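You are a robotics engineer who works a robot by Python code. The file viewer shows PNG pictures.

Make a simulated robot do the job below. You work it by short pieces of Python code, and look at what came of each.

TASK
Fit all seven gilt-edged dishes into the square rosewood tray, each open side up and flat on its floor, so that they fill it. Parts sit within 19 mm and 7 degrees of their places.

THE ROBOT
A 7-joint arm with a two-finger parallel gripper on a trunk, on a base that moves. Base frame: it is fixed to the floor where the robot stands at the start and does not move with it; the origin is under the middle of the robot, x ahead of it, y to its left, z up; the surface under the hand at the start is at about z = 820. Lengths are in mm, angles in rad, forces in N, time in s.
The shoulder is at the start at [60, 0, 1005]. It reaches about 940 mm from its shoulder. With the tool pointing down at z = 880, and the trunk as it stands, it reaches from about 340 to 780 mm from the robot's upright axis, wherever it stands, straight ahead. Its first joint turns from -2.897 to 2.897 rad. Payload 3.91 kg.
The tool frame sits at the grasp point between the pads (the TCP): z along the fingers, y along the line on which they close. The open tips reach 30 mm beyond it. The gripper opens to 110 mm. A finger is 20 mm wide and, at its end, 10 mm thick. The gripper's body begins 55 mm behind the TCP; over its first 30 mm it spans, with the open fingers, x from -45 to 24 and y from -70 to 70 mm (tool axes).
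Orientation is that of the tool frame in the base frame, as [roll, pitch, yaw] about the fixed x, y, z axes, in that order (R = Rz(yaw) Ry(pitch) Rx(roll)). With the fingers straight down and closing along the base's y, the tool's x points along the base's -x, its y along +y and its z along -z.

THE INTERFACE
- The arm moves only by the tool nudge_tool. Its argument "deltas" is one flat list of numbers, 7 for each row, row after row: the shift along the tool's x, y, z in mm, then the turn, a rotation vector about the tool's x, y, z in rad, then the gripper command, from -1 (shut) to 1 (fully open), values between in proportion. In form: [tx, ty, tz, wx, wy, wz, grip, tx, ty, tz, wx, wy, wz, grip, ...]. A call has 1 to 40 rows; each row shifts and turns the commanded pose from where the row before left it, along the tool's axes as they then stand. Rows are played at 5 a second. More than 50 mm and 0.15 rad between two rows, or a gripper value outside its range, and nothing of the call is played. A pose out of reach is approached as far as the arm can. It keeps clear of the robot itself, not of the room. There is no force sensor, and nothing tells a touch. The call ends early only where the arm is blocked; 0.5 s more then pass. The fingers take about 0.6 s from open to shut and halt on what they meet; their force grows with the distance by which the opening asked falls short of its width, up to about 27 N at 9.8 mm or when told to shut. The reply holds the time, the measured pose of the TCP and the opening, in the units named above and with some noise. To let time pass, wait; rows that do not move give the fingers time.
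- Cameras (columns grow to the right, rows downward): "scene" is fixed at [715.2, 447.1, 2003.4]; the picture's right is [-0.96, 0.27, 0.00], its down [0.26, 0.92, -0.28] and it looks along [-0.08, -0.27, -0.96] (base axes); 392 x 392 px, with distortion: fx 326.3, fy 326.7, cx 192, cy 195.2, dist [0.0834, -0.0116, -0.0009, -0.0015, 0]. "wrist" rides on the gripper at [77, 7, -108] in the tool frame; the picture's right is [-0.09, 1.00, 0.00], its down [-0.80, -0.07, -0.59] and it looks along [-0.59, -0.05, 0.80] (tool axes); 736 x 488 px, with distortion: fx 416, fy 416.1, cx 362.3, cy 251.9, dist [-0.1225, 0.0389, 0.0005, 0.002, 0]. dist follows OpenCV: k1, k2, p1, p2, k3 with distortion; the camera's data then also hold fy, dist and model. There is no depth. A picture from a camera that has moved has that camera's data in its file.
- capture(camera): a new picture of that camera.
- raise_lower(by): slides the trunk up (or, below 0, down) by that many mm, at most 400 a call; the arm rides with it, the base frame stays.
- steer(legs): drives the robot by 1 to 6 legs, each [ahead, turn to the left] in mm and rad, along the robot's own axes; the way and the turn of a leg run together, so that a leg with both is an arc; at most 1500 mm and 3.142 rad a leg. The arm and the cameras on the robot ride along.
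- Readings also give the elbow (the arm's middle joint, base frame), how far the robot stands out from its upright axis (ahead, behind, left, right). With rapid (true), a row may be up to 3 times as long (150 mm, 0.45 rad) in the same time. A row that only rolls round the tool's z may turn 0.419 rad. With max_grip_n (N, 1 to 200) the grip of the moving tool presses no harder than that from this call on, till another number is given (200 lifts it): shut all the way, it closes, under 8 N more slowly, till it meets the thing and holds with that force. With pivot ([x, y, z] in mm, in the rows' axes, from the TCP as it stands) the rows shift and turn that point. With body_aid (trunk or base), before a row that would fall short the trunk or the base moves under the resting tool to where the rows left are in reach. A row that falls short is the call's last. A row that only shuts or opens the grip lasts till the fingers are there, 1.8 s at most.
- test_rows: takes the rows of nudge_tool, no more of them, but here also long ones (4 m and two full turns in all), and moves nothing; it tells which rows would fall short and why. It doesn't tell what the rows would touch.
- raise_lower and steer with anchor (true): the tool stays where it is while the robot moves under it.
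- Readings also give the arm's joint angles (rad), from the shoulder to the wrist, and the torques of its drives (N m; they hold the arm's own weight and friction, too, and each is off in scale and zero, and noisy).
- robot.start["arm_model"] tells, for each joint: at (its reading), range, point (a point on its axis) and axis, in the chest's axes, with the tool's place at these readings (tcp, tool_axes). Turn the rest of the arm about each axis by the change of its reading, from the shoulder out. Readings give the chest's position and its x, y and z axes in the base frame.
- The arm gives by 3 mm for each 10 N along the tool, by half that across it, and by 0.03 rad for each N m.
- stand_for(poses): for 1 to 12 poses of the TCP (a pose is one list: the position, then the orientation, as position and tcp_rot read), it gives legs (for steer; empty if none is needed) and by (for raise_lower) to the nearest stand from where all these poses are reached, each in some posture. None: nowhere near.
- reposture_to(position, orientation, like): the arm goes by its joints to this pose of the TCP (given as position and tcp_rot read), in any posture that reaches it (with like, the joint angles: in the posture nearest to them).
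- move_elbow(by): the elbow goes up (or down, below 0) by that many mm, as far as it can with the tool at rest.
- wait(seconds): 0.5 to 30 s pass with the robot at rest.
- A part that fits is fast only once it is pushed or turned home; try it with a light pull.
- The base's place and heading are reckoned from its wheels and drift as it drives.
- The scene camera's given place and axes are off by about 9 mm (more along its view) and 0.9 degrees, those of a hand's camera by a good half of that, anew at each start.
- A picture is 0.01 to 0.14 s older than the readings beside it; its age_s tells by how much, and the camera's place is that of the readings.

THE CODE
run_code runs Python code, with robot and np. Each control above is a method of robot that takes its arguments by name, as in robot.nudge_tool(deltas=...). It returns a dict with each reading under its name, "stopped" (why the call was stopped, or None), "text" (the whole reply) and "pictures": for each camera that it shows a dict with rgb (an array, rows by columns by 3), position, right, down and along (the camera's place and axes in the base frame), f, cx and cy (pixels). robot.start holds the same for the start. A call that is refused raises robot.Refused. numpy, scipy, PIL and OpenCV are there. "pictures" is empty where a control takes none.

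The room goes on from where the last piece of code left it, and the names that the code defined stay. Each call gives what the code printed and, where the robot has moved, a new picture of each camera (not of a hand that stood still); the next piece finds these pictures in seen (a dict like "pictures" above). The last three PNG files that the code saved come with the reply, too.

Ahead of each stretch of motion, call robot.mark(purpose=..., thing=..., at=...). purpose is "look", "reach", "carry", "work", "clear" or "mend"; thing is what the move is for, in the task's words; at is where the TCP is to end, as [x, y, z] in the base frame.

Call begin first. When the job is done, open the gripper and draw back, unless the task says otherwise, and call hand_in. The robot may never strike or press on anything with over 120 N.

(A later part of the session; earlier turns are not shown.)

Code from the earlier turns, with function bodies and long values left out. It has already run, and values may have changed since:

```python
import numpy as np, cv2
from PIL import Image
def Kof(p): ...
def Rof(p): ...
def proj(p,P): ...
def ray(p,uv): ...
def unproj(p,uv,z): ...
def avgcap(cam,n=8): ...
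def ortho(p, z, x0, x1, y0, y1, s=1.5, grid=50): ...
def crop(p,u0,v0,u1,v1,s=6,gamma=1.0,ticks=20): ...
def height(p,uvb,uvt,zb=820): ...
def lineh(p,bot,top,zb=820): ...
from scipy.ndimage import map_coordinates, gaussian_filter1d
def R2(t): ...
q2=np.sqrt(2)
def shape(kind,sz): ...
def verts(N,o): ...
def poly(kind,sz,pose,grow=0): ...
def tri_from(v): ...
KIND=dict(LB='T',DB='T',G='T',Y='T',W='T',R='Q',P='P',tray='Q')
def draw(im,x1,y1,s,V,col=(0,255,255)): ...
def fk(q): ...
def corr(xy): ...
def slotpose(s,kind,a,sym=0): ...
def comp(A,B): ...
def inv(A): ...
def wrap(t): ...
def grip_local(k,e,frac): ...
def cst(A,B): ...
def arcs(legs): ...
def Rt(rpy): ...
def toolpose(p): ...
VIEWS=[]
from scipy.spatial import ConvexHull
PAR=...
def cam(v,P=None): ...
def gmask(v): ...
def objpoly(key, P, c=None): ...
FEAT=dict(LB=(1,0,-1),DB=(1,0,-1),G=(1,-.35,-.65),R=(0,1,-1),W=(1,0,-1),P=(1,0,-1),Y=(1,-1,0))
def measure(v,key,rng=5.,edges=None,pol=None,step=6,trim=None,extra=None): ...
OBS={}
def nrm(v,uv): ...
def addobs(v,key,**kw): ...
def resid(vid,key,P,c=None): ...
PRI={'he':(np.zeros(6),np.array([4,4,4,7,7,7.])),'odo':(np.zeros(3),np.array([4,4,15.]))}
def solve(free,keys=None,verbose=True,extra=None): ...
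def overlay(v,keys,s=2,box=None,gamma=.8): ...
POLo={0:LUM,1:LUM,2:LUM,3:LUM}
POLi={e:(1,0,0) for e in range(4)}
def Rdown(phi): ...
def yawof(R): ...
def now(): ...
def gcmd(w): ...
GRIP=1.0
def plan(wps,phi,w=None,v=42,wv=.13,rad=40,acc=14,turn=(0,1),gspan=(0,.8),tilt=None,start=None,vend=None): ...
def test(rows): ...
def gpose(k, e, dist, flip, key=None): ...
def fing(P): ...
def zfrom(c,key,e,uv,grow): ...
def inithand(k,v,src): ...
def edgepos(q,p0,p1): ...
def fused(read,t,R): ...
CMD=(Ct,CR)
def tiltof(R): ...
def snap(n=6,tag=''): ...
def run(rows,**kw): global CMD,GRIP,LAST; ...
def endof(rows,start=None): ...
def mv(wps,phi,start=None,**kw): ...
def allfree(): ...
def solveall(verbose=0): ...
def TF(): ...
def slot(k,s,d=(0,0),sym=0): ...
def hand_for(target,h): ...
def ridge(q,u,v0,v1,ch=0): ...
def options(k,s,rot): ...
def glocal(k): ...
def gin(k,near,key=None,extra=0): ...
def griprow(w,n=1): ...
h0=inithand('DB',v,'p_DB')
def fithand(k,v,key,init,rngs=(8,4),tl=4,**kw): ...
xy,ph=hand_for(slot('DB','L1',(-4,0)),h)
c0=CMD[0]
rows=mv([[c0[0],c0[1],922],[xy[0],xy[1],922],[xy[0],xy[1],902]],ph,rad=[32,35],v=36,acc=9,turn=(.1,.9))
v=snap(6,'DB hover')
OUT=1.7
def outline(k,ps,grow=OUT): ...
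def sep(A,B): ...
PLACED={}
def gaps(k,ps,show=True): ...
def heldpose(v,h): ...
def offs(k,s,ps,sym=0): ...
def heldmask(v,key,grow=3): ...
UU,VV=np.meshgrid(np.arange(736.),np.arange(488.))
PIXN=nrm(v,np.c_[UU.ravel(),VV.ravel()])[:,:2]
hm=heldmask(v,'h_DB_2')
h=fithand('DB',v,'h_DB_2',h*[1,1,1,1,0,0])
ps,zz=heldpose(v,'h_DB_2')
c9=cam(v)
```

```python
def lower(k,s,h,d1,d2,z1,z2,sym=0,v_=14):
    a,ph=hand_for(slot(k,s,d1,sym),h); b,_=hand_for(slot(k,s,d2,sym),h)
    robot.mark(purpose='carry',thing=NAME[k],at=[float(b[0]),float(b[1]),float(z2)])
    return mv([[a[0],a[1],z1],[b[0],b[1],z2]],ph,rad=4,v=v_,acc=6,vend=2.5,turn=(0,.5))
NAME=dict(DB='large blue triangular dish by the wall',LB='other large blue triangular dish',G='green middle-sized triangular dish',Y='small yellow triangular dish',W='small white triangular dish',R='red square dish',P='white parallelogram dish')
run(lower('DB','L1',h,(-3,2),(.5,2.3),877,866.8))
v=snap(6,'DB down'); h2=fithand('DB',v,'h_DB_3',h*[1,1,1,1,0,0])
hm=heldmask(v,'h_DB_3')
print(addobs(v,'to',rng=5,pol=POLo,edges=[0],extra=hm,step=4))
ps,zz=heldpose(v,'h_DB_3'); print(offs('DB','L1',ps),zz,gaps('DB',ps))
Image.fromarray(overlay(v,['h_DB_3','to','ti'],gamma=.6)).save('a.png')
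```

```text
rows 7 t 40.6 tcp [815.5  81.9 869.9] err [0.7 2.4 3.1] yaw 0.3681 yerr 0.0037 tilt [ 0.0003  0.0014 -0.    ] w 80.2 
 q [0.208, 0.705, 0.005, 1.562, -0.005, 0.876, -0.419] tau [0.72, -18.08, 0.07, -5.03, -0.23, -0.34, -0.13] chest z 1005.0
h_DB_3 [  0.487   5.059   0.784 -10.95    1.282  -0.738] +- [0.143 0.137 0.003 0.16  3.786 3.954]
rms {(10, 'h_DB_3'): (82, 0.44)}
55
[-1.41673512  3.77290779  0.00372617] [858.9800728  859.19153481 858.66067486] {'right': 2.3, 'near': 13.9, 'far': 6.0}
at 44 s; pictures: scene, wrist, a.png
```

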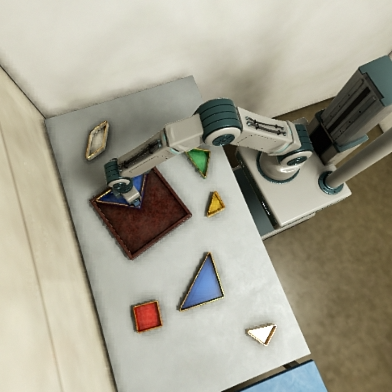

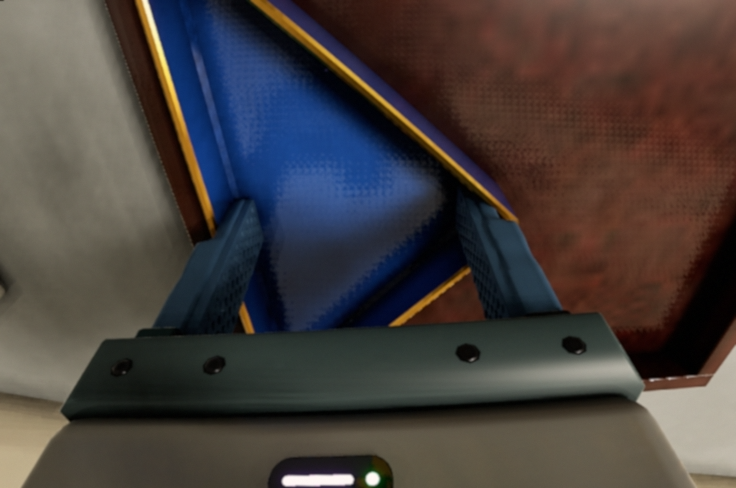

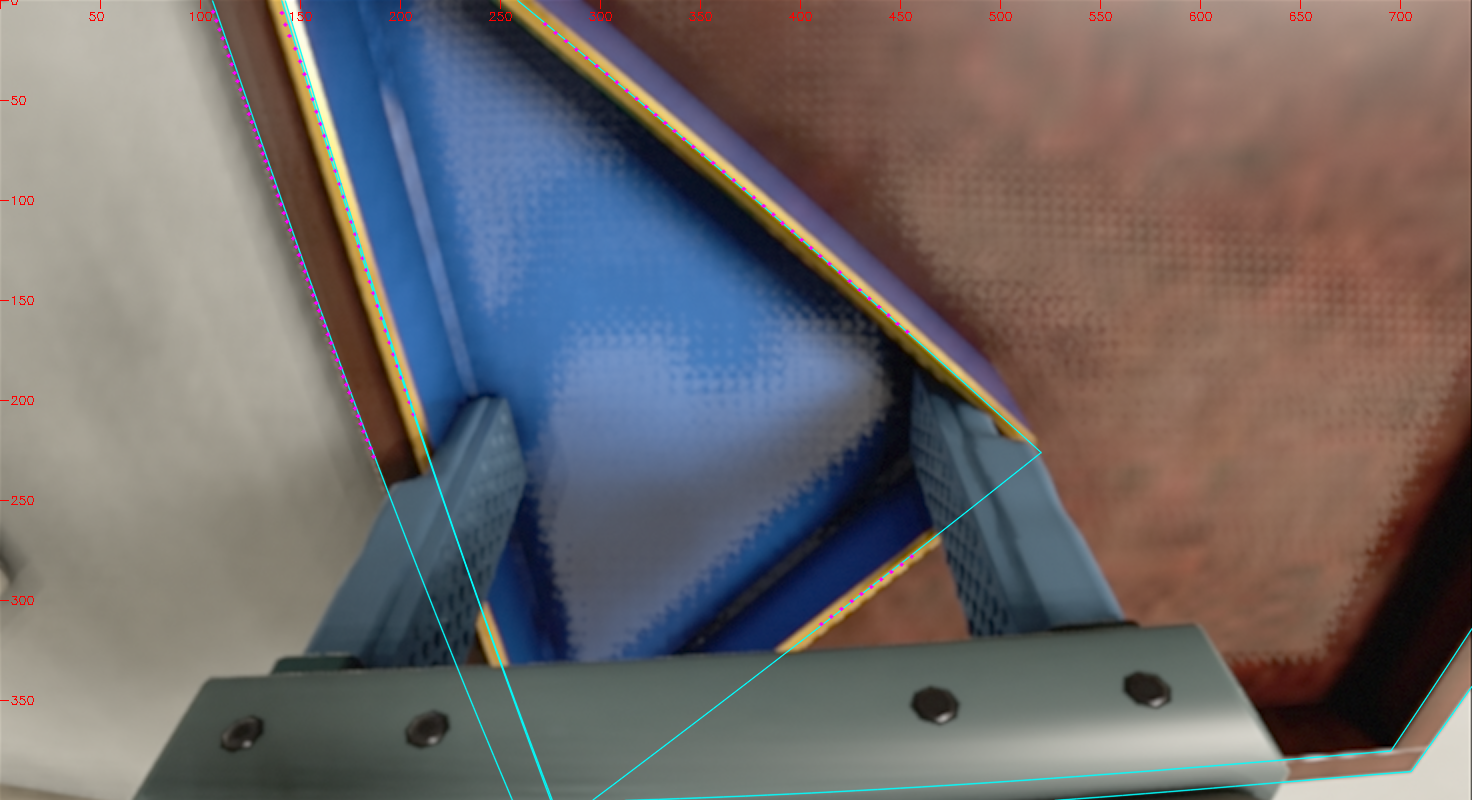

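```python
def shift(du,dv,z=None,dyaw=0,n=2):
    d=R2(TF()[2])@[du,dv]; t,R=CMD; D=np.array([d[0],d[1],0 if z is None else z-t[2]])
    return np.array([list(R.T@D/n)+[0,0,-dyaw/n,GRIP]]*n)
robot.mark(purpose='carry',thing=NAME['DB'],at=[float(CMD[0][0]),float(CMD[0][1]),870])
run(shift(.8,0,870.0,-.002))
OBS.pop((10,'to'),None)
v=snap(6,'DB at wall'); h2=fithand('DB',v,'h_DB_4',h*[1,1,1,1,0,0])
hm=heldmask(v,'h_DB_4')
print(addobs(v,'to',rng=5,pol=POLo,edges=[0,1,2],extra=hm,step=4),addobs(v,'ti',rng=4,pol=POLi,edges=[2],extra=hm,step=4))
solveall(0); print(PAR['p_tray'],PAR['ti'],PAR['v_%d'%v['id']])
ps,zz=heldpose(v,'h_DB_4'); print(offs('DB','L1',ps),zz,gaps('DB',ps))
Image.fromarray(overlay(v,['h_DB_4','to','ti'],gamma=.6)).save('a.png')
```

```text
rows 2 t 44.8 tcp [816.1  79.9 870.2] err [1.  1.1 0.2] yaw 0.3612 yerr -0.0011 tilt [ 0.0002 -0.0015  0.    ] w 80.2 
 q [0.211, 0.703, 0.005, 1.562, -0.002, 0.874, -0.419] tau [-0.04, -21.68, -0.52, -6.29, -0.17, -0.26, 0.06] chest z 1004.7
h_DB_4 [  0.484   5.163   0.784 -10.964   1.104  -0.665] +- [0.143 0.136 0.003 0.159 3.785 3.954]
rms {(11, 'h_DB_4'): (82, 0.4)}
75 11
[788.64931776 140.55117001   0.36245821] [121.17910709] [-0.05090666  0.03213589 -0.43099673  0.13674016 -0.2987904  -0.20552866]
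[ 0.55681278  3.65738725 -0.00294819] [858.8743995  858.73179397 858.89949013] {'right': 0.5, 'near': 13.6, 'far': 6.5}
at 48 s; pictures: scene, wrist, a.png
```

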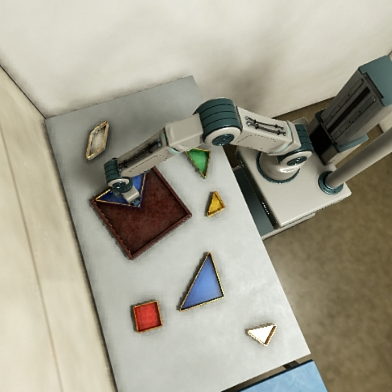

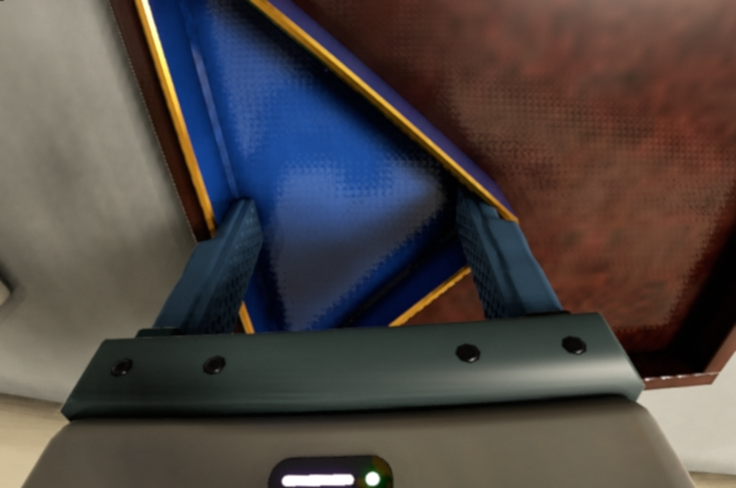

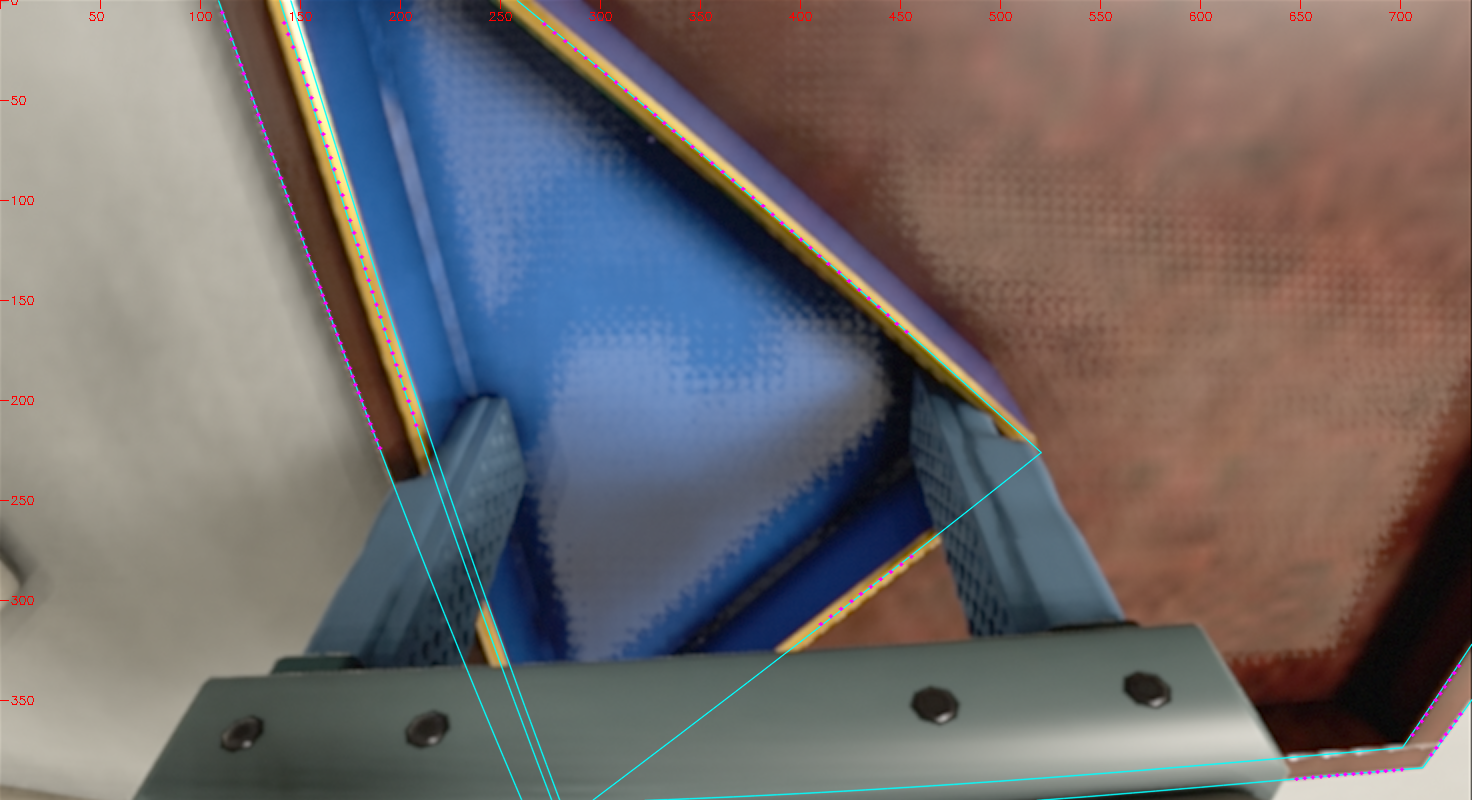

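```python
def settle(k,v,hkey):
    ps,zz=heldpose(v,hkey); PAR['i_'+k]=ps.copy(); PRI['i_'+k]=(ps.copy(),np.array([1.5,1.5,.02])); PLACED[k]='i_'+k
settle('DB',v,'h_DB_4'); PAR['zin'][:]=858.6; PRI['zin']=(np.array([858.6]),np.array([1.5]))
# the slipped dish gets a new key
PAR['p_LB_b']=PAR['p_LB']+[0,3,0]; PRI['p_LB_b']=(PAR['p_LB_b'].copy(),np.array([5,5,.05]))
g,ph=gin('LB',.8,key='p_LB_b'); print(g,ph)
c0=CMD[0]
robot.mark(purpose='clear',thing=NAME['DB'],at=[float(c0[0]),float(c0[1]),915])
run(griprow(60))
robot.mark(purpose='mend',thing=NAME['LB'],at=[float(g[0]),float(g[1]),859])
rows=mv([[c0[0],c0[1],932],[g[0],g[1],932],[g[0],g[1],912]],ph,rad=[30,40],turn=(.1,.9),acc=12)
run(rows)
v=snap(6,'above LB again'); print(addobs(v,'p_LB_b',rng=12)); solve(['p_LB_b'],keys=[(v['id'],'p_LB_b')]); print(addobs(v,'p_LB_b',rng=5)); solveall(0); print(PAR['p_LB_b'],PAR['he'],PAR['zr'])
Image.fromarray(overlay(v,['p_LB_b','p_R'])).save('a.png')
```

```text
[636.53878346 473.1608703 ] 0.8000838629776337
rows 1 t 49.0 tcp [816.2  79.7 870.2] err [1.1 0.9 0.2] yaw 0.3606 yerr -0.0017 tilt [ 0.0007 -0.0016  0.    ] w 59.8 
 q [0.209, 0.703, 0.003, 1.562, -0.002, 0.873, -0.417] tau [-0.44, -21.06, 0.61, -6.8, -0.03, -0.15, 0.01] chest z 1004.8
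rows 16 t 52.6 tcp [636.8 473.8 911.9] err [ 0.3  0.6 -0.1] yaw 0.7991 yerr -0.001 tilt [ 0.0007 -0.0017  0.    ] w 59.8 
 q [-0.459, 0.564, 0.192, 1.695, -0.131, 0.894, 0.054] tau [-0.04, -18.72, 1.86, -6.9, 0.11, -0.06, -0.07] chest z 1004.8
86
p_LB_b [639.863 471.045  -1.558] +- [0.087 0.1   0.002]
rms {(12, 'p_LB_b'): (86, 0.18)}
86
[639.88000119 471.06211301  -1.55734703] [10.51892134  3.44058949 -7.29811244  3.74266601 -3.3946653  -3.84442666] [848.06822862]
at 53 s; pictures: scene, wrist, a.png
```

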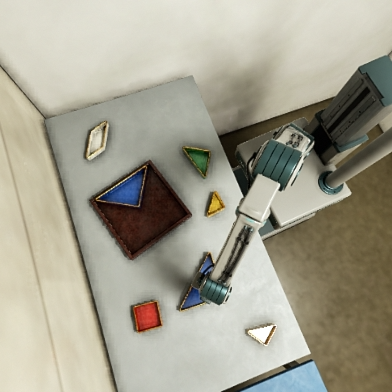

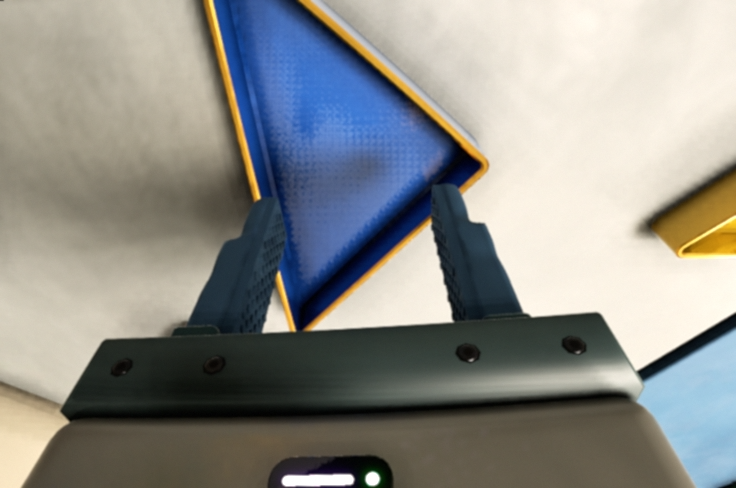

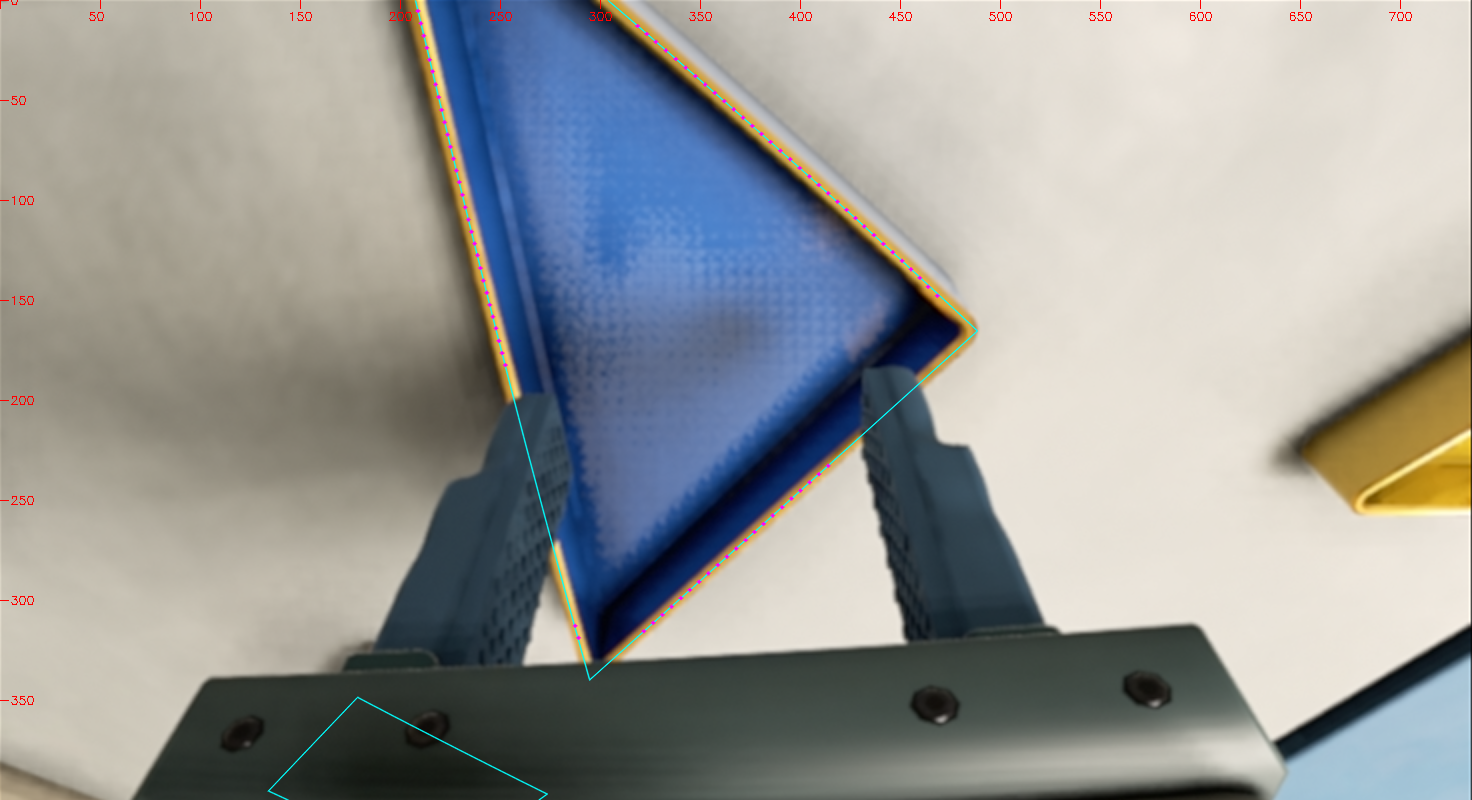

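```python
FEAT['W']=FEAT['Y']; NAME['W']='far small yellow triangular dish'; NAME['Y']='near small yellow triangular dish'
def glocal(k):
    if KIND[k]=='T':
        r=PAR['s_'+k][0]-2.5; off=((r*q2-8.4)-r)/2; return np.array([-off/q2,-off/q2,np.radians(135)])
    return np.array([0,0,0.])
def pick(k,key,near,wexp,purpose='reach',extra=0,d=(0,0)):
    g,ph=gin(k,near,key=key,extra=extra); g=g+d
    robot.mark(purpose=purpose,thing=NAME[k],at=[float(g[0]),float(g[1]),859])
    o=run(np.vstack([mv([[g[0],g[1],885],[g[0],g[1],859]],ph,v=25,acc=10,vend=7,turn=(0,.6)),griprow(wexp+11,2)]))
    v=snap(5,k+' gripped'); h0=inithand(k,v,key); print(h0.round(3)); h=fithand(k,v,'h_%s_0'%k,h0)
    return v,h,abs(o['width']-wexp)<3
def carry(k,s,h,d,sym=0,zh=906,zc=930,dphi=0,purpose='carry'):
    xy,ph=hand_for(slot(k,s,d,sym),h); ph+=dphi; c0=CMD[0]; print('to',xy,ph)
    robot.mark(purpose=purpose,thing=NAME[k],at=[float(xy[0]),float(xy[1]),870])
    rows=mv([[c0[0],c0[1],zc],[xy[0],xy[1],zc],[xy[0],xy[1],zh]],ph,rad=[32,30],v=38,acc=9,wv=.14,turn=(.1,.92))
    return rows
v,h,ok=pick('LB','p_LB_b',.8,79.7,'mend')
if ok:
    run(carry('LB','L2',h,(-3,-4)))
    v=snap(6,'LB hover'); h=fithand('LB',v,'h_LB_1',h*[1,1,1,1,0,0])
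    Image.fromarray(overlay(v,['h_LB_1','to','ti','i_DB'],gamma=.6)).save('a.png')
```

```text
rows 7 t 58.9 tcp [637.1 474.7 859.5] err [0.8 0.1 0.5] yaw 0.7985 yerr -0.0003 tilt [ 0.0015 -0.0016  0.    ] w 78.9 
 q [-0.473, 0.648, 0.176, 1.721, -0.152, 0.784, 0.073] tau [-0.61, -18.52, 2.14, -5.55, 0.11, -0.29, -0.07] chest z 1004.8
[  0.684   4.488   0.786 -11.403   0.      0.   ]
h_LB_0 [  1.481   4.835   0.796 -11.282   0.462  -0.315] +- [0.14  0.133 0.002 0.156 3.732 3.948]
rms {(13, 'h_LB_0'): (82, 0.17)}
to [845.17642941 166.83875723] 1.9229293166400607
rows 16 t 65.1 tcp [845.1 166.7 904.7] err [-0.1 -0.1 -1.3] yaw 1.9219 yerr -0.001 tilt [-0.0032  0.0002  0.    ] w 79.4 
 q [0.291, 0.761, 0.375, 1.396, -0.298, 1.044, -1.632] tau [-0.68, -23.72, 3.4, -7.69, -0.07, -0.18, -0.02] chest z 1004.8
h_LB_1 [  1.456   4.866   0.794 -11.179   0.138  -0.059] +- [0.142 0.135 0.003 0.165 3.786 3.961]
rms {(14, 'h_LB_1'): (78, 0.33)}
at 68 s; pictures: scene, wrist, a.png
```

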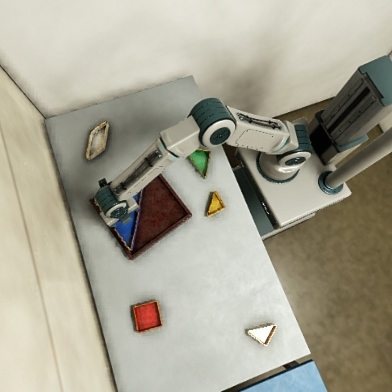

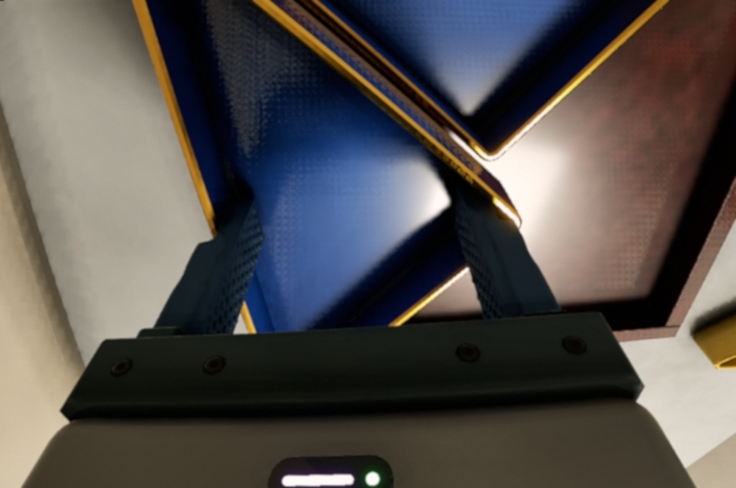

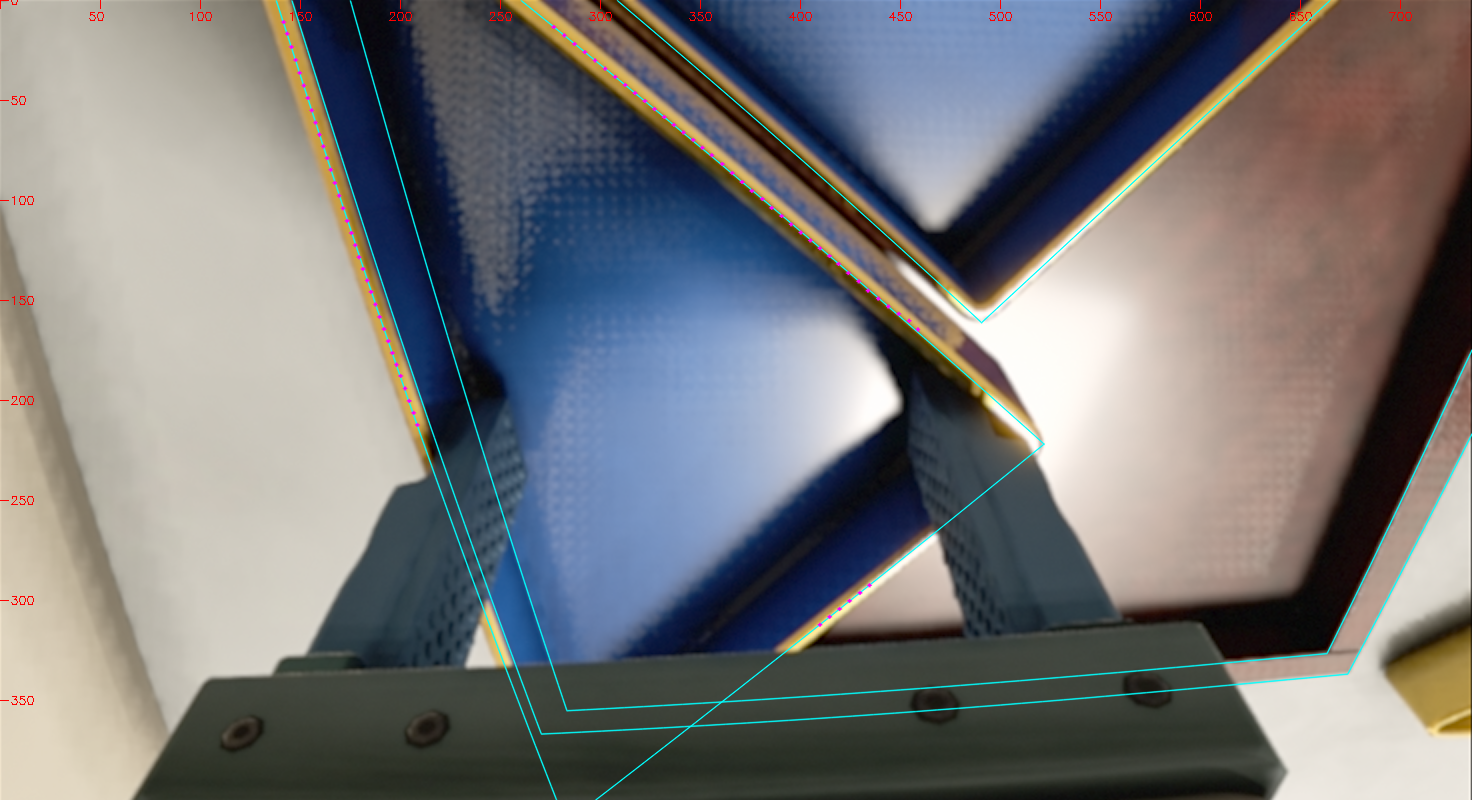

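```python
def look(v,hkey,items,rng=5):
    hm=heldmask(v,hkey) if hkey else None; r=[]
    for key,ed in items:
        kw=dict(pol=POLo if key=='to' else POLi,step=4) if key in('to','ti') else {}
        r.append((key,addobs(v,key,rng=rng,edges=ed,extra=hm,**kw)))
    print(r)
def report(k,s,v,hkey,sym=0):
    print('tray',PAR['p_tray'].round(3),PAR['ti'].round(2),'zin',PAR['zin'].round(1),'he',PAR['he'].round(1),'dv',PAR['v_%d'%v['id']].round(1))
    for j in PLACED: print(' ',j,offs(j,SLOT[j][0],PAR[PLACED[j]],SLOT[j][1]).round(3),gaps(j,PAR[PLACED[j]]))
    if hkey:
        ps,zz=heldpose(v,hkey); print(' held',offs(k,s,ps,sym).round(3),zz.round(1),gaps(k,ps))
    print(' rms',{kk[1]:(len(OBS[kk][0]),round(float(np.sqrt(np.mean(resid(*kk,PAR)**2))),2)) for kk in OBS if kk[0]==v['id']})
SLOT=dict(DB=('L1',0),LB=('L2',0),W=('S1',0),R=('Q',1),Y=('S2',0),P=('P',2),G=('M',0))
look(v,'h_LB_1',[('to',[2,3]),('ti',[2,3]),('i_DB',None)],rng=6); solveall(0); h=fithand('LB',v,'h_LB_1',h*[1,1,1,1,0,0]); report('LB','L2',v,'h_LB_1')
Image.fromarray(overlay(v,['h_LB_1','to','ti','i_DB'],gamma=.6)).save('a.png')
Image.fromarray(crop(v,420,80,600,230,7,.7)).save('b.png')
```

```text
[('to', 32), ('ti', 37), ('i_DB', 30)]
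h_LB_1 [  1.405   4.895   0.794 -11.281  -0.227   0.144] +- [0.142 0.136 0.003 0.168 3.791 3.963]
rms {(14, 'h_LB_1'): (79, 0.37)}
tray [788.686 140.515   0.363] [121.18] zin [858.3] he [10.4  3.4 -7.3  3.8 -3.2 -3.7] dv [ 0.   0.2  0.1 -0.1 -0.  -0.5]
  DB [ 0.952  4.042 -0.022] {'right': -1.9, 'near': 13.2, 'far': 6.9}
 held [-3.161 -4.075 -0.003] [893.6 893.3 893.3] {'left': 6.8, 'right': 12.9, 'far': 5.0, 'DB': -0.5}
 rms {'h_LB_1': (79, 0.37), 'to': (32, 0.12), 'ti': (37, 0.28), 'i_DB': (30, 0.72)}
at 68 s; pictures: a.png, b.png
```

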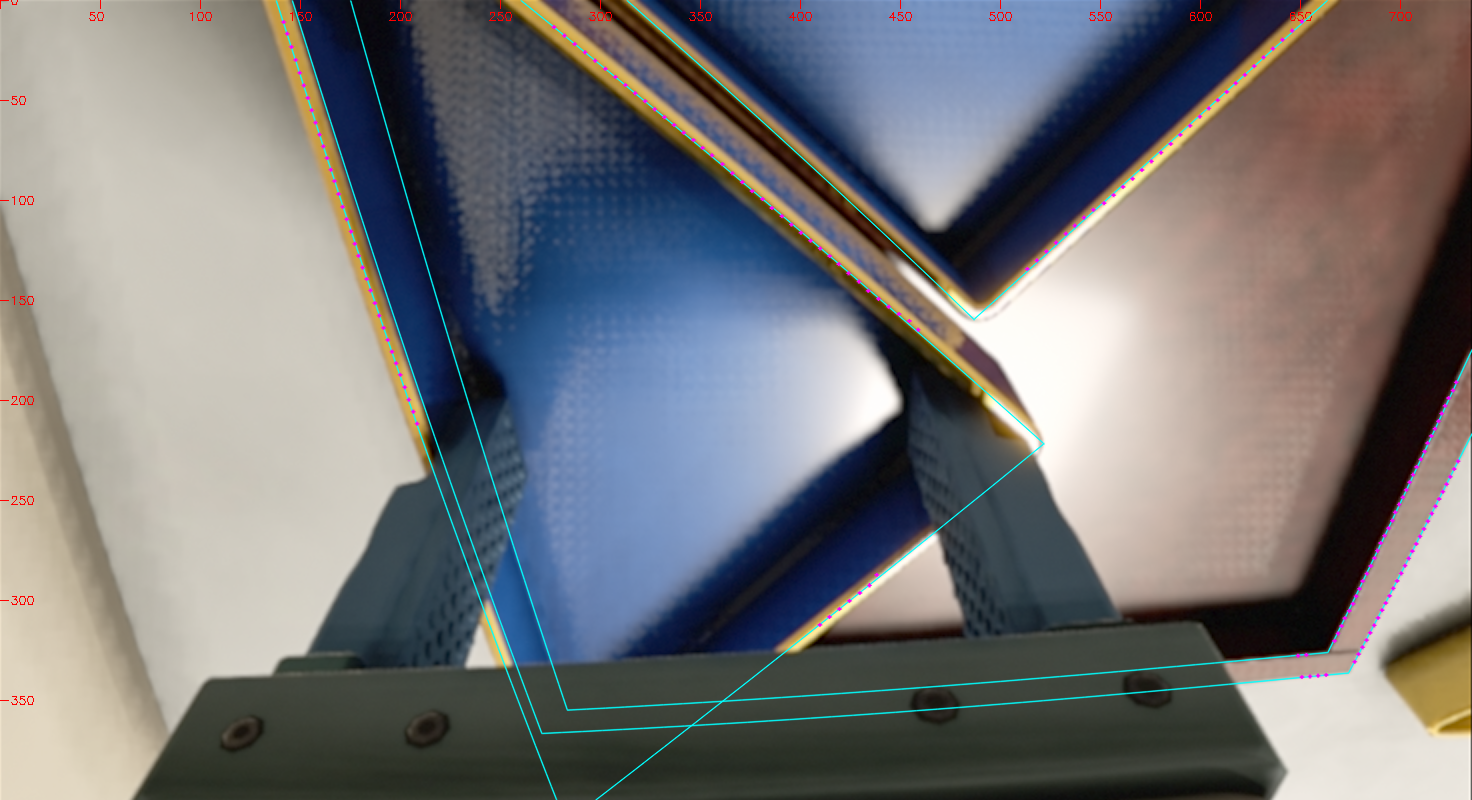

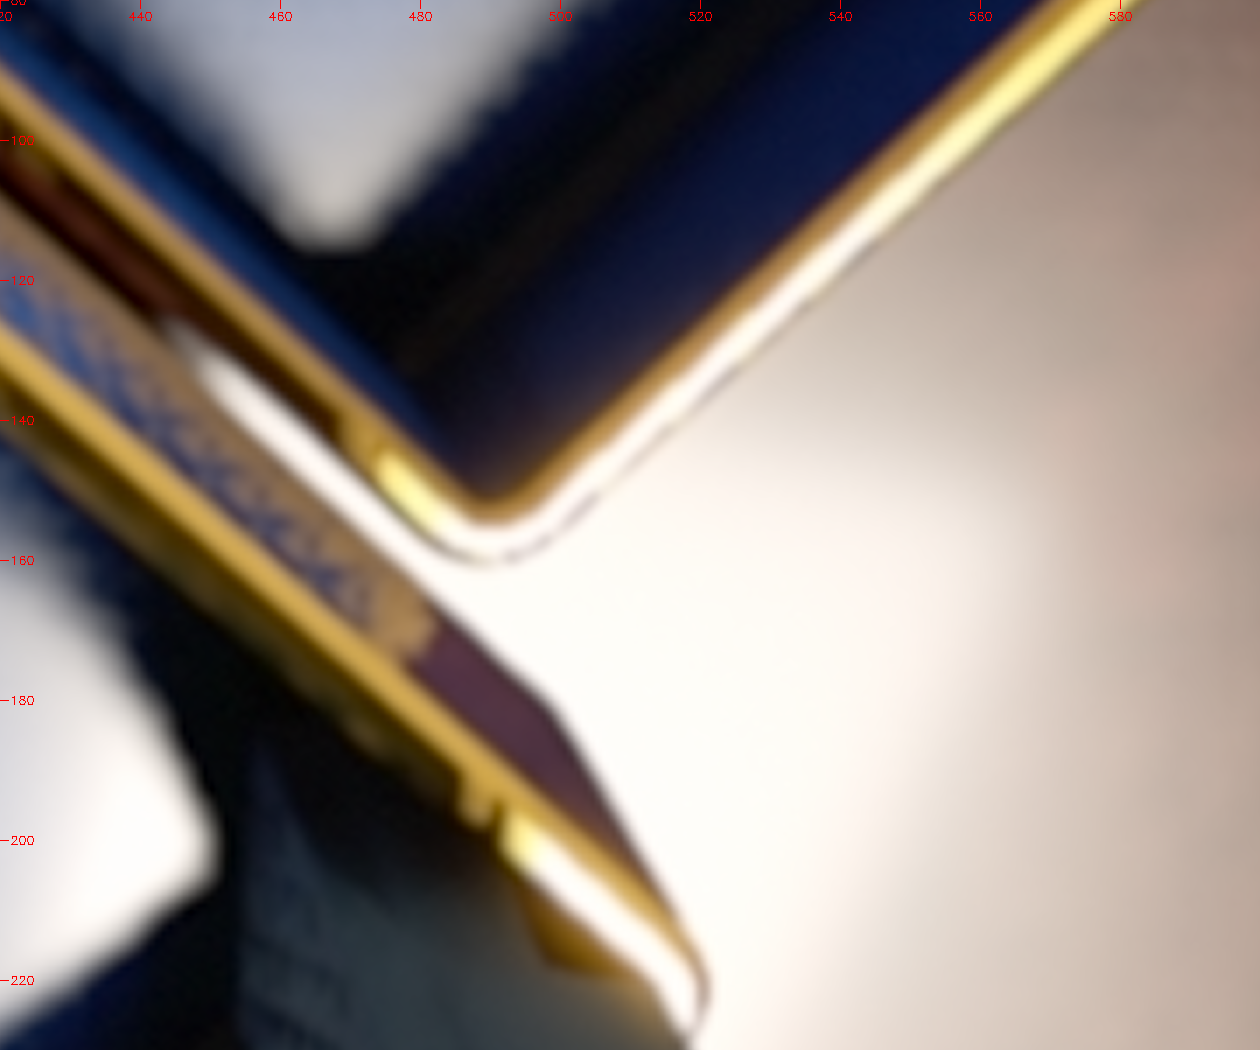

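```python
_measure=measure
def measure(v,key,rng=5.,edges=None,pol=None,step=6,trim=None,extra=None):
    if key in('to','ti'): return _measure(v,key,rng,edges,pol,step,trim,extra)
    c=cam(v); V=objpoly(key,PAR,c); m=gmask(v); out=[]; n=len(V); im=v['rgb']; k=key.split('_')[1]
    if extra is not None: m=m|extra
    for e in (range(n) if edges is None else edges):
        A,B=V[e],V[(e+1)%n]; L=np.linalg.norm(B-A); d=(B-A)/L; nn=np.array([d[1],-d[0],0])
        t0=12 if (V[e-1]-A)@d>1 else 5; t1=12 if (V[(e+2)%n]-B)@-d>1 else 5
        ss=np.arange(t0,L-t1,.25); uv=proj(c,A+ss[:,None]*d); last=None; eo=[]
        for s_,p0 in zip(ss,uv):
            if not(5<p0[0]<730 and 5<p0[1]<482) or m[int(p0[1]),int(p0[0])]: continue
            if last is not None and np.linalg.norm(p0-last)<step: continue
            last=p0; X=A+s_*d; t=proj(c,X+d)-p0; t/=np.linalg.norm(t); nv=np.array([t[1],-t[0]]); nv*=np.sign((proj(c,X+nn)-p0)@nv)
            w_=np.cross(X-c['position'],d); w_/=np.linalg.norm(w_); sc=abs((proj(c,X+w_)-p0)@nv); hw=BEAD*sc
            Rr=rng+hw+5; r=np.arange(-Rr,Rr,.2); a=np.arange(-2,2.1,1); G=p0+r[:,None,None]*nv+a[None,:,None]*t
            gi=np.round(G[:,2]).astype(int); off=(gi[:,0]<1)|(gi[:,0]>734)|(gi[:,1]<1)|(gi[:,1]>486); gi=np.clip(gi,0,[735,487]); bad=(m[gi[:,1],gi[:,0]]>0)|off
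            prof=cv2.remap(im,G[...,0].astype(np.float32),G[...,1].astype(np.float32),cv2.INTER_CUBIC).mean(1)
            g=np.linalg.norm(np.gradient(gaussian_filter1d(prof,2.5,axis=0),r,axis=0),axis=1); g=np.sqrt(g)
            R_,G_,B_=prof.T; gold=((G_-B_)/(G_+B_+20)>.12)&(R_>G_)&(G_>.55*R_)|((R_>235)&(G_>215))
            kk=int(round(hw/.2)); gf=np.convolve(gold,np.ones(2*kk-5)/(2*kk-5),'same')
            S=np.sqrt(np.roll(g,kk)*np.roll(g,-kk))*(gf>.75)*(abs(r)<=rng); i=S.argmax()
            if S[i]<2.2 or abs(r[i])>rng-.3 or bad[max(i-kk-6,0):i+kk+6].any(): continue
            xs=[]
            for j in(i-kk,i+kk):
                jj=j-7+g[j-7:j+8].argmax()
                if abs(jj-j)<7: xs.append(r[jj])
            if len(xs)<2: continue
            p=p0+np.mean(xs)*nv; eo.append((e,p[0],p[1],(xs[1]-xs[0])/sc,s_,np.mean(xs)/sc))
        if len(eo)>=3:
            eo=np.array(eo); best=None
            for i in range(len(eo)):
                for j in range(i+1,len(eo),2):
                    sl=(eo[j,5]-eo[i,5])/(eo[j,4]-eo[i,4])
                    if abs(sl)>.06: continue
                    inl=abs(eo[:,5]-eo[i,5]-sl*(eo[:,4]-eo[i,4]))<.25
                    if best is None or inl.sum()>best.sum(): best=inl
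            if best is not None and best.sum()>=3: out+=list(eo[best,:4])
    return np.array(out).reshape(-1,4)
BEAD=1.75
for (vid,key) in list(OBS):
    if key not in('to','ti') and key[0]=='p':
        n0=len(OBS[(vid,key)][0]); n1=addobs(VIEWS[vid],key,rng=3); print(vid,key,n0,n1,np.median(OBS[(vid,key)][0][:,3]).round(2) if n1 else '')
def settle(k,v,hkey):
    ps,zz=heldpose(v,hkey); PAR['i_'+k]=ps.copy(); PRI['i_'+k]=(ps.copy(),np.array([1.,1.,.006])); PLACED[k]='i_'+k
OBS.pop((14,'i_DB')); solveall(0); print({k:PAR[k].round(2) for k in PAR if k[0]=='s'})
fithand('DB',VIEWS[11],'h_DB_4',PAR['h_DB_4']*[1,1,1,1,0,0],rngs=(4,3)); settle('DB',VIEWS[11],'h_DB_4'); print(offs('DB','L1',PAR['i_DB']))
look(v,'h_LB_1',[('i_DB',None)],rng=4); solveall(0); h=fithand('LB',v,'h_LB_1',h*[1,1,1,1,0,0],rngs=(4,3)); report('LB','L2',v,'h_LB_1')
Image.fromarray(overlay(v,['h_LB_1','to','ti','i_DB'],gamma=.6)).save('a.png')
```

```text
1 p_LB 71 74 3.05
0 p_LB 33 24 3.7
0 p_G 49 48 3.86
0 p_DB 28 33 3.68
0 p_Y 15 21 2.96
1 p_P 18 11 2.87
2 p_LB 126 116 2.95
0 p_R 9 8 3.84
3 p_LB 112 63 2.84
6 p_DB 87 85 3.34
12 p_LB_b 86 96 3.18
{'s_LB': array([46.87]), 's_DB': array([46.8]), 's_G': array([32.38]), 's_Y': array([21.87]), 's_W': array([21.8]), 's_R': array([39.6]), 's_P': array([27.1, 39.6])}
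h_DB_4 [  0.229   5.481   0.778 -11.37    0.745  -0.292] +- [0.147 0.14  0.003 0.162 3.756 3.941]
rms {(11, 'h_DB_4'): (58, 0.25)}
[ 0.85458489  3.73708412 -0.00886583]
[('i_DB', 30)]
h_LB_1 [  1.307   5.154   0.789 -11.276   1.445  -0.513] +- [0.147 0.131 0.003 0.173 3.793 3.962]
rms {(14, 'h_LB_1'): (72, 0.32)}
tray [788.72  140.548   0.363] [121.19] zin [858.4] he [10.5  3.4 -7.2  3.6 -3.5 -3.7] dv [ 0.   0.2  0.1 -0.1 -0.  -0.6]
  DB [ 0.976  3.884 -0.007] {'right': -0.4, 'near': 13.7, 'far': 6.6}
 held [-3.218 -3.841 -0.009] [893.7 893.5 893.1] {'left': 7.2, 'right': 12.8, 'far': 4.2, 'DB': 0.6}
 rms {'h_LB_1': (72, 0.32), 'to': (32, 0.12), 'ti': (37, 0.28), 'i_DB': (30, 0.19)}
at 68 s; pictures: a.png
```

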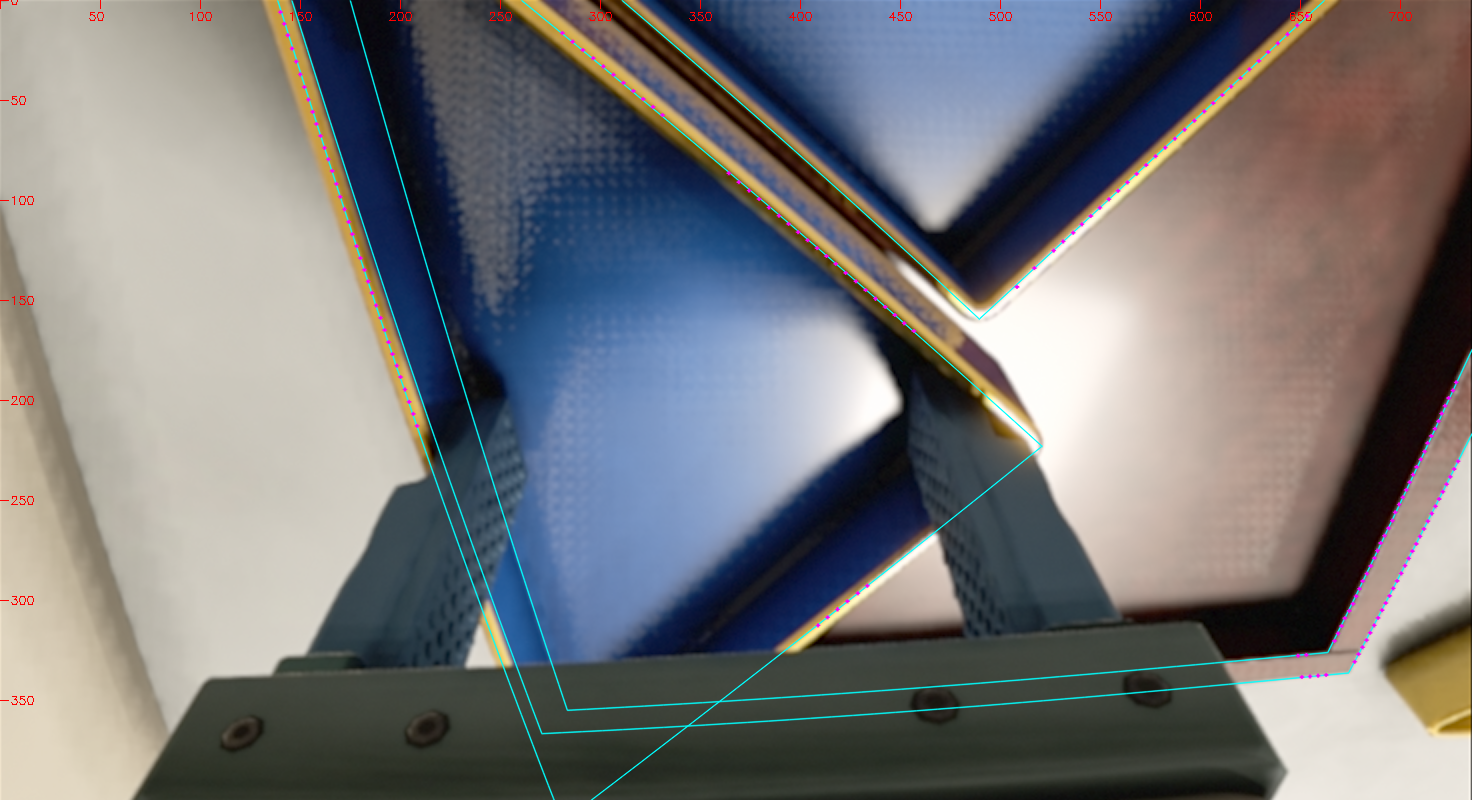

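```python
BEAD=1.58; OUT=1.55
def outline(k,ps,grow=None):
    V=poly(KIND[k],PAR['s_'+k],ps,OUT if grow is None else grow); n=len(V); o=[]
    for i in range(n):
        a,b=V[i-1]-V[i],V[(i+1)%n]-V[i]; a/=np.linalg.norm(a); b/=np.linalg.norm(b); cut=9. if a@b>.5 else (1.5 if a@b>-.3 else .5)
        o+=[V[i]+a*cut,V[i]+b*cut]
    return np.array(o)
for (vid,key) in list(OBS):
    if key[0] in 'pi': addobs(VIEWS[vid],key,rng=3,extra=heldmask(VIEWS[vid],'h_LB_1') if vid==14 else None)
solveall(0); print({k:PAR[k].round(2) for k in PAR if k[0]=='s'})
for vid,kk in ((7,'h_DB_0'),(9,'h_DB_2'),(11,'h_DB_4'),(13,'h_LB_0'),(14,'h_LB_1')): fithand(kk.split('_')[1],VIEWS[vid],kk,PAR[kk]*[1,1,1,1,0,0],rngs=(4,3))
settle('DB',VIEWS[11],'h_DB_4'); solveall(0); report('LB','L2',v,'h_LB_1')
h=(PAR['h_LB_0']+PAR['h_LB_1'])/2
for d in ((-5,-2),(-4,-1.7),(2,.9)): print(d,gaps('LB',slot('LB','L2',d)))
```

```text
{'s_LB': array([46.86]), 's_DB': array([46.8]), 's_G': array([32.37]), 's_Y': array([22.32]), 's_W': array([21.8]), 's_R': array([39.6]), 's_P': array([27.1, 39.6])}
h_DB_0 [ -0.04    5.23    0.775 -11.675   0.775  -0.296] +- [0.144 0.134 0.002 0.149 3.73  3.936]
rms {(7, 'h_DB_0'): (82, 0.28)}
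h_DB_2 [  0.277   5.163   0.78  -11.41   -0.318   0.139] +- [0.139 0.133 0.002 0.146 3.719 3.936]
rms {(9, 'h_DB_2'): (81, 0.15)}
h_DB_4 [  0.333   5.359   0.781 -11.347  -0.147   0.031] +- [0.138 0.133 0.002 0.145 3.715 3.936]
rms {(11, 'h_DB_4'): (79, 0.1)}
h_LB_0 [  1.538   4.854   0.796 -11.575   0.613  -0.31 ] +- [0.138 0.13  0.002 0.15  3.698 3.941]
rms {(13, 'h_LB_0'): (84, 0.09)}
h_LB_1 [  1.435   5.102   0.789 -11.226   1.121  -0.374] +- [0.145 0.136 0.003 0.16  3.781 3.958]
rms {(14, 'h_LB_1'): (77, 0.36)}
tray [788.727 140.566   0.363] [121.2] zin [858.3] he [10.5  3.4 -7.2  3.6 -3.6 -3.7] dv [ 0.   0.2  0.1 -0.1 -0.  -0.5]
  DB [ 0.939  3.833 -0.007] {'right': -0.1, 'near': 14.1, 'far': 7.0}
 held [-3.088 -3.908 -0.008] [893.7 893.5 893.1] {'left': 7.6, 'right': 13.1, 'far': 4.5, 'DB': 0.8}
 rms {'h_LB_1': (77, 0.36), 'to': (32, 0.12), 'ti': (37, 0.29), 'i_DB': (33, 0.05)}
(-5, -2) {'left': 5.4, 'right': 15.4, 'far': 3.5, 'DB': 3.4}
(-4, -1.7) {'left': 6.4, 'right': 14.4, 'far': 3.2, 'DB': 2.9}
(2, 0.9) {'left': 12.4, 'right': 8.4, 'far': 0.6, 'DB': 0.5}
at 68 s; pictures: none, as the robot has not moved
```

```python
def lower(k,s,h,way,sym=0,v_=14,dphi=0,purpose='carry'):
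    W_=[]
    for du,dv,z in way: a,ph=hand_for(slot(k,s,(du,dv),sym),h); W_.append([a[0],a[1],z])
    robot.mark(purpose=purpose,thing=NAME[k],at=[float(x) for x in W_[-1]])
    return mv(W_,ph+dphi,rad=3,v=v_,acc=6,vend=1.2,turn=(0,.4))
rows=lower('LB','L2',h,[(-5,-2,899),(-4,-1.7,875),(1.9,.9,870.8),(2.0,.9,869.6)]); print(rows.round(2)[:,:3])
run(rows)
v=snap(6,'LB down'); h2=fithand('LB',v,'h_LB_2',h*[1,1,1,1,0,0],rngs=(5,3))
look(v,'h_LB_2',[('to',[1,2,3]),('ti',[2,3])],rng=5); solveall(0); report('LB','L2',v,'h_LB_2')
Image.fromarray(overlay(v,['h_LB_2','to','ti','i_DB'],gamma=.6)).save('a.png')
```

```text
[[-0.83 -0.78  2.87]
 [-1.03 -1.16  7.66]
 [ 0.3  -0.11  7.52]
 [ 0.27 -0.08  6.38]
 [ 0.41 -0.15  5.21]
 [ 2.32 -1.03  3.11]
 [ 2.23 -1.    1.67]
 [ 1.12 -0.48  1.33]
 [ 0.18 -0.06  0.64]]
rows 9 t 70.8 tcp [852.  164.4 869.9] err [0.5 0.5 0.3] yaw 1.929 yerr 0.0027 tilt [-0.0025 -0.0015 -0.    ] w 79.9 
 q [0.286, 0.822, 0.363, 1.389, -0.316, 0.99, -1.634] tau [0.41, -23.43, 3.52, -7.29, -0.18, -0.61, -0.11] chest z 1004.9
h_LB_2 [  1.363   5.243   0.786 -11.116   1.147  -0.417] +- [0.143 0.135 0.002 0.156 3.772 3.955]
rms {(15, 'h_LB_2'): (72, 0.29)}
[('to', 70), ('ti', 22)]
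tray [788.805 140.569   0.363] [121.21] zin [858.3] he [10.4  3.4 -7.1  3.7 -3.6 -3.7] dv [-0.1 -0.  -0.2 -0.1 -0.1 -0. ]
  DB [ 0.906  3.763 -0.007] {'right': -0.1, 'near': 14.0, 'far': 7.1}
 held [ 1.484  1.621 -0.004] [858.7 858.4 858.4] {'left': 12.0, 'right': 8.7, 'far': -0.6, 'DB': 1.6}
 rms {'h_LB_2': (72, 0.36), 'to': (70, 0.16), 'ti': (22, 0.17)}
at 74 s; pictures: scene, wrist, a.png
```

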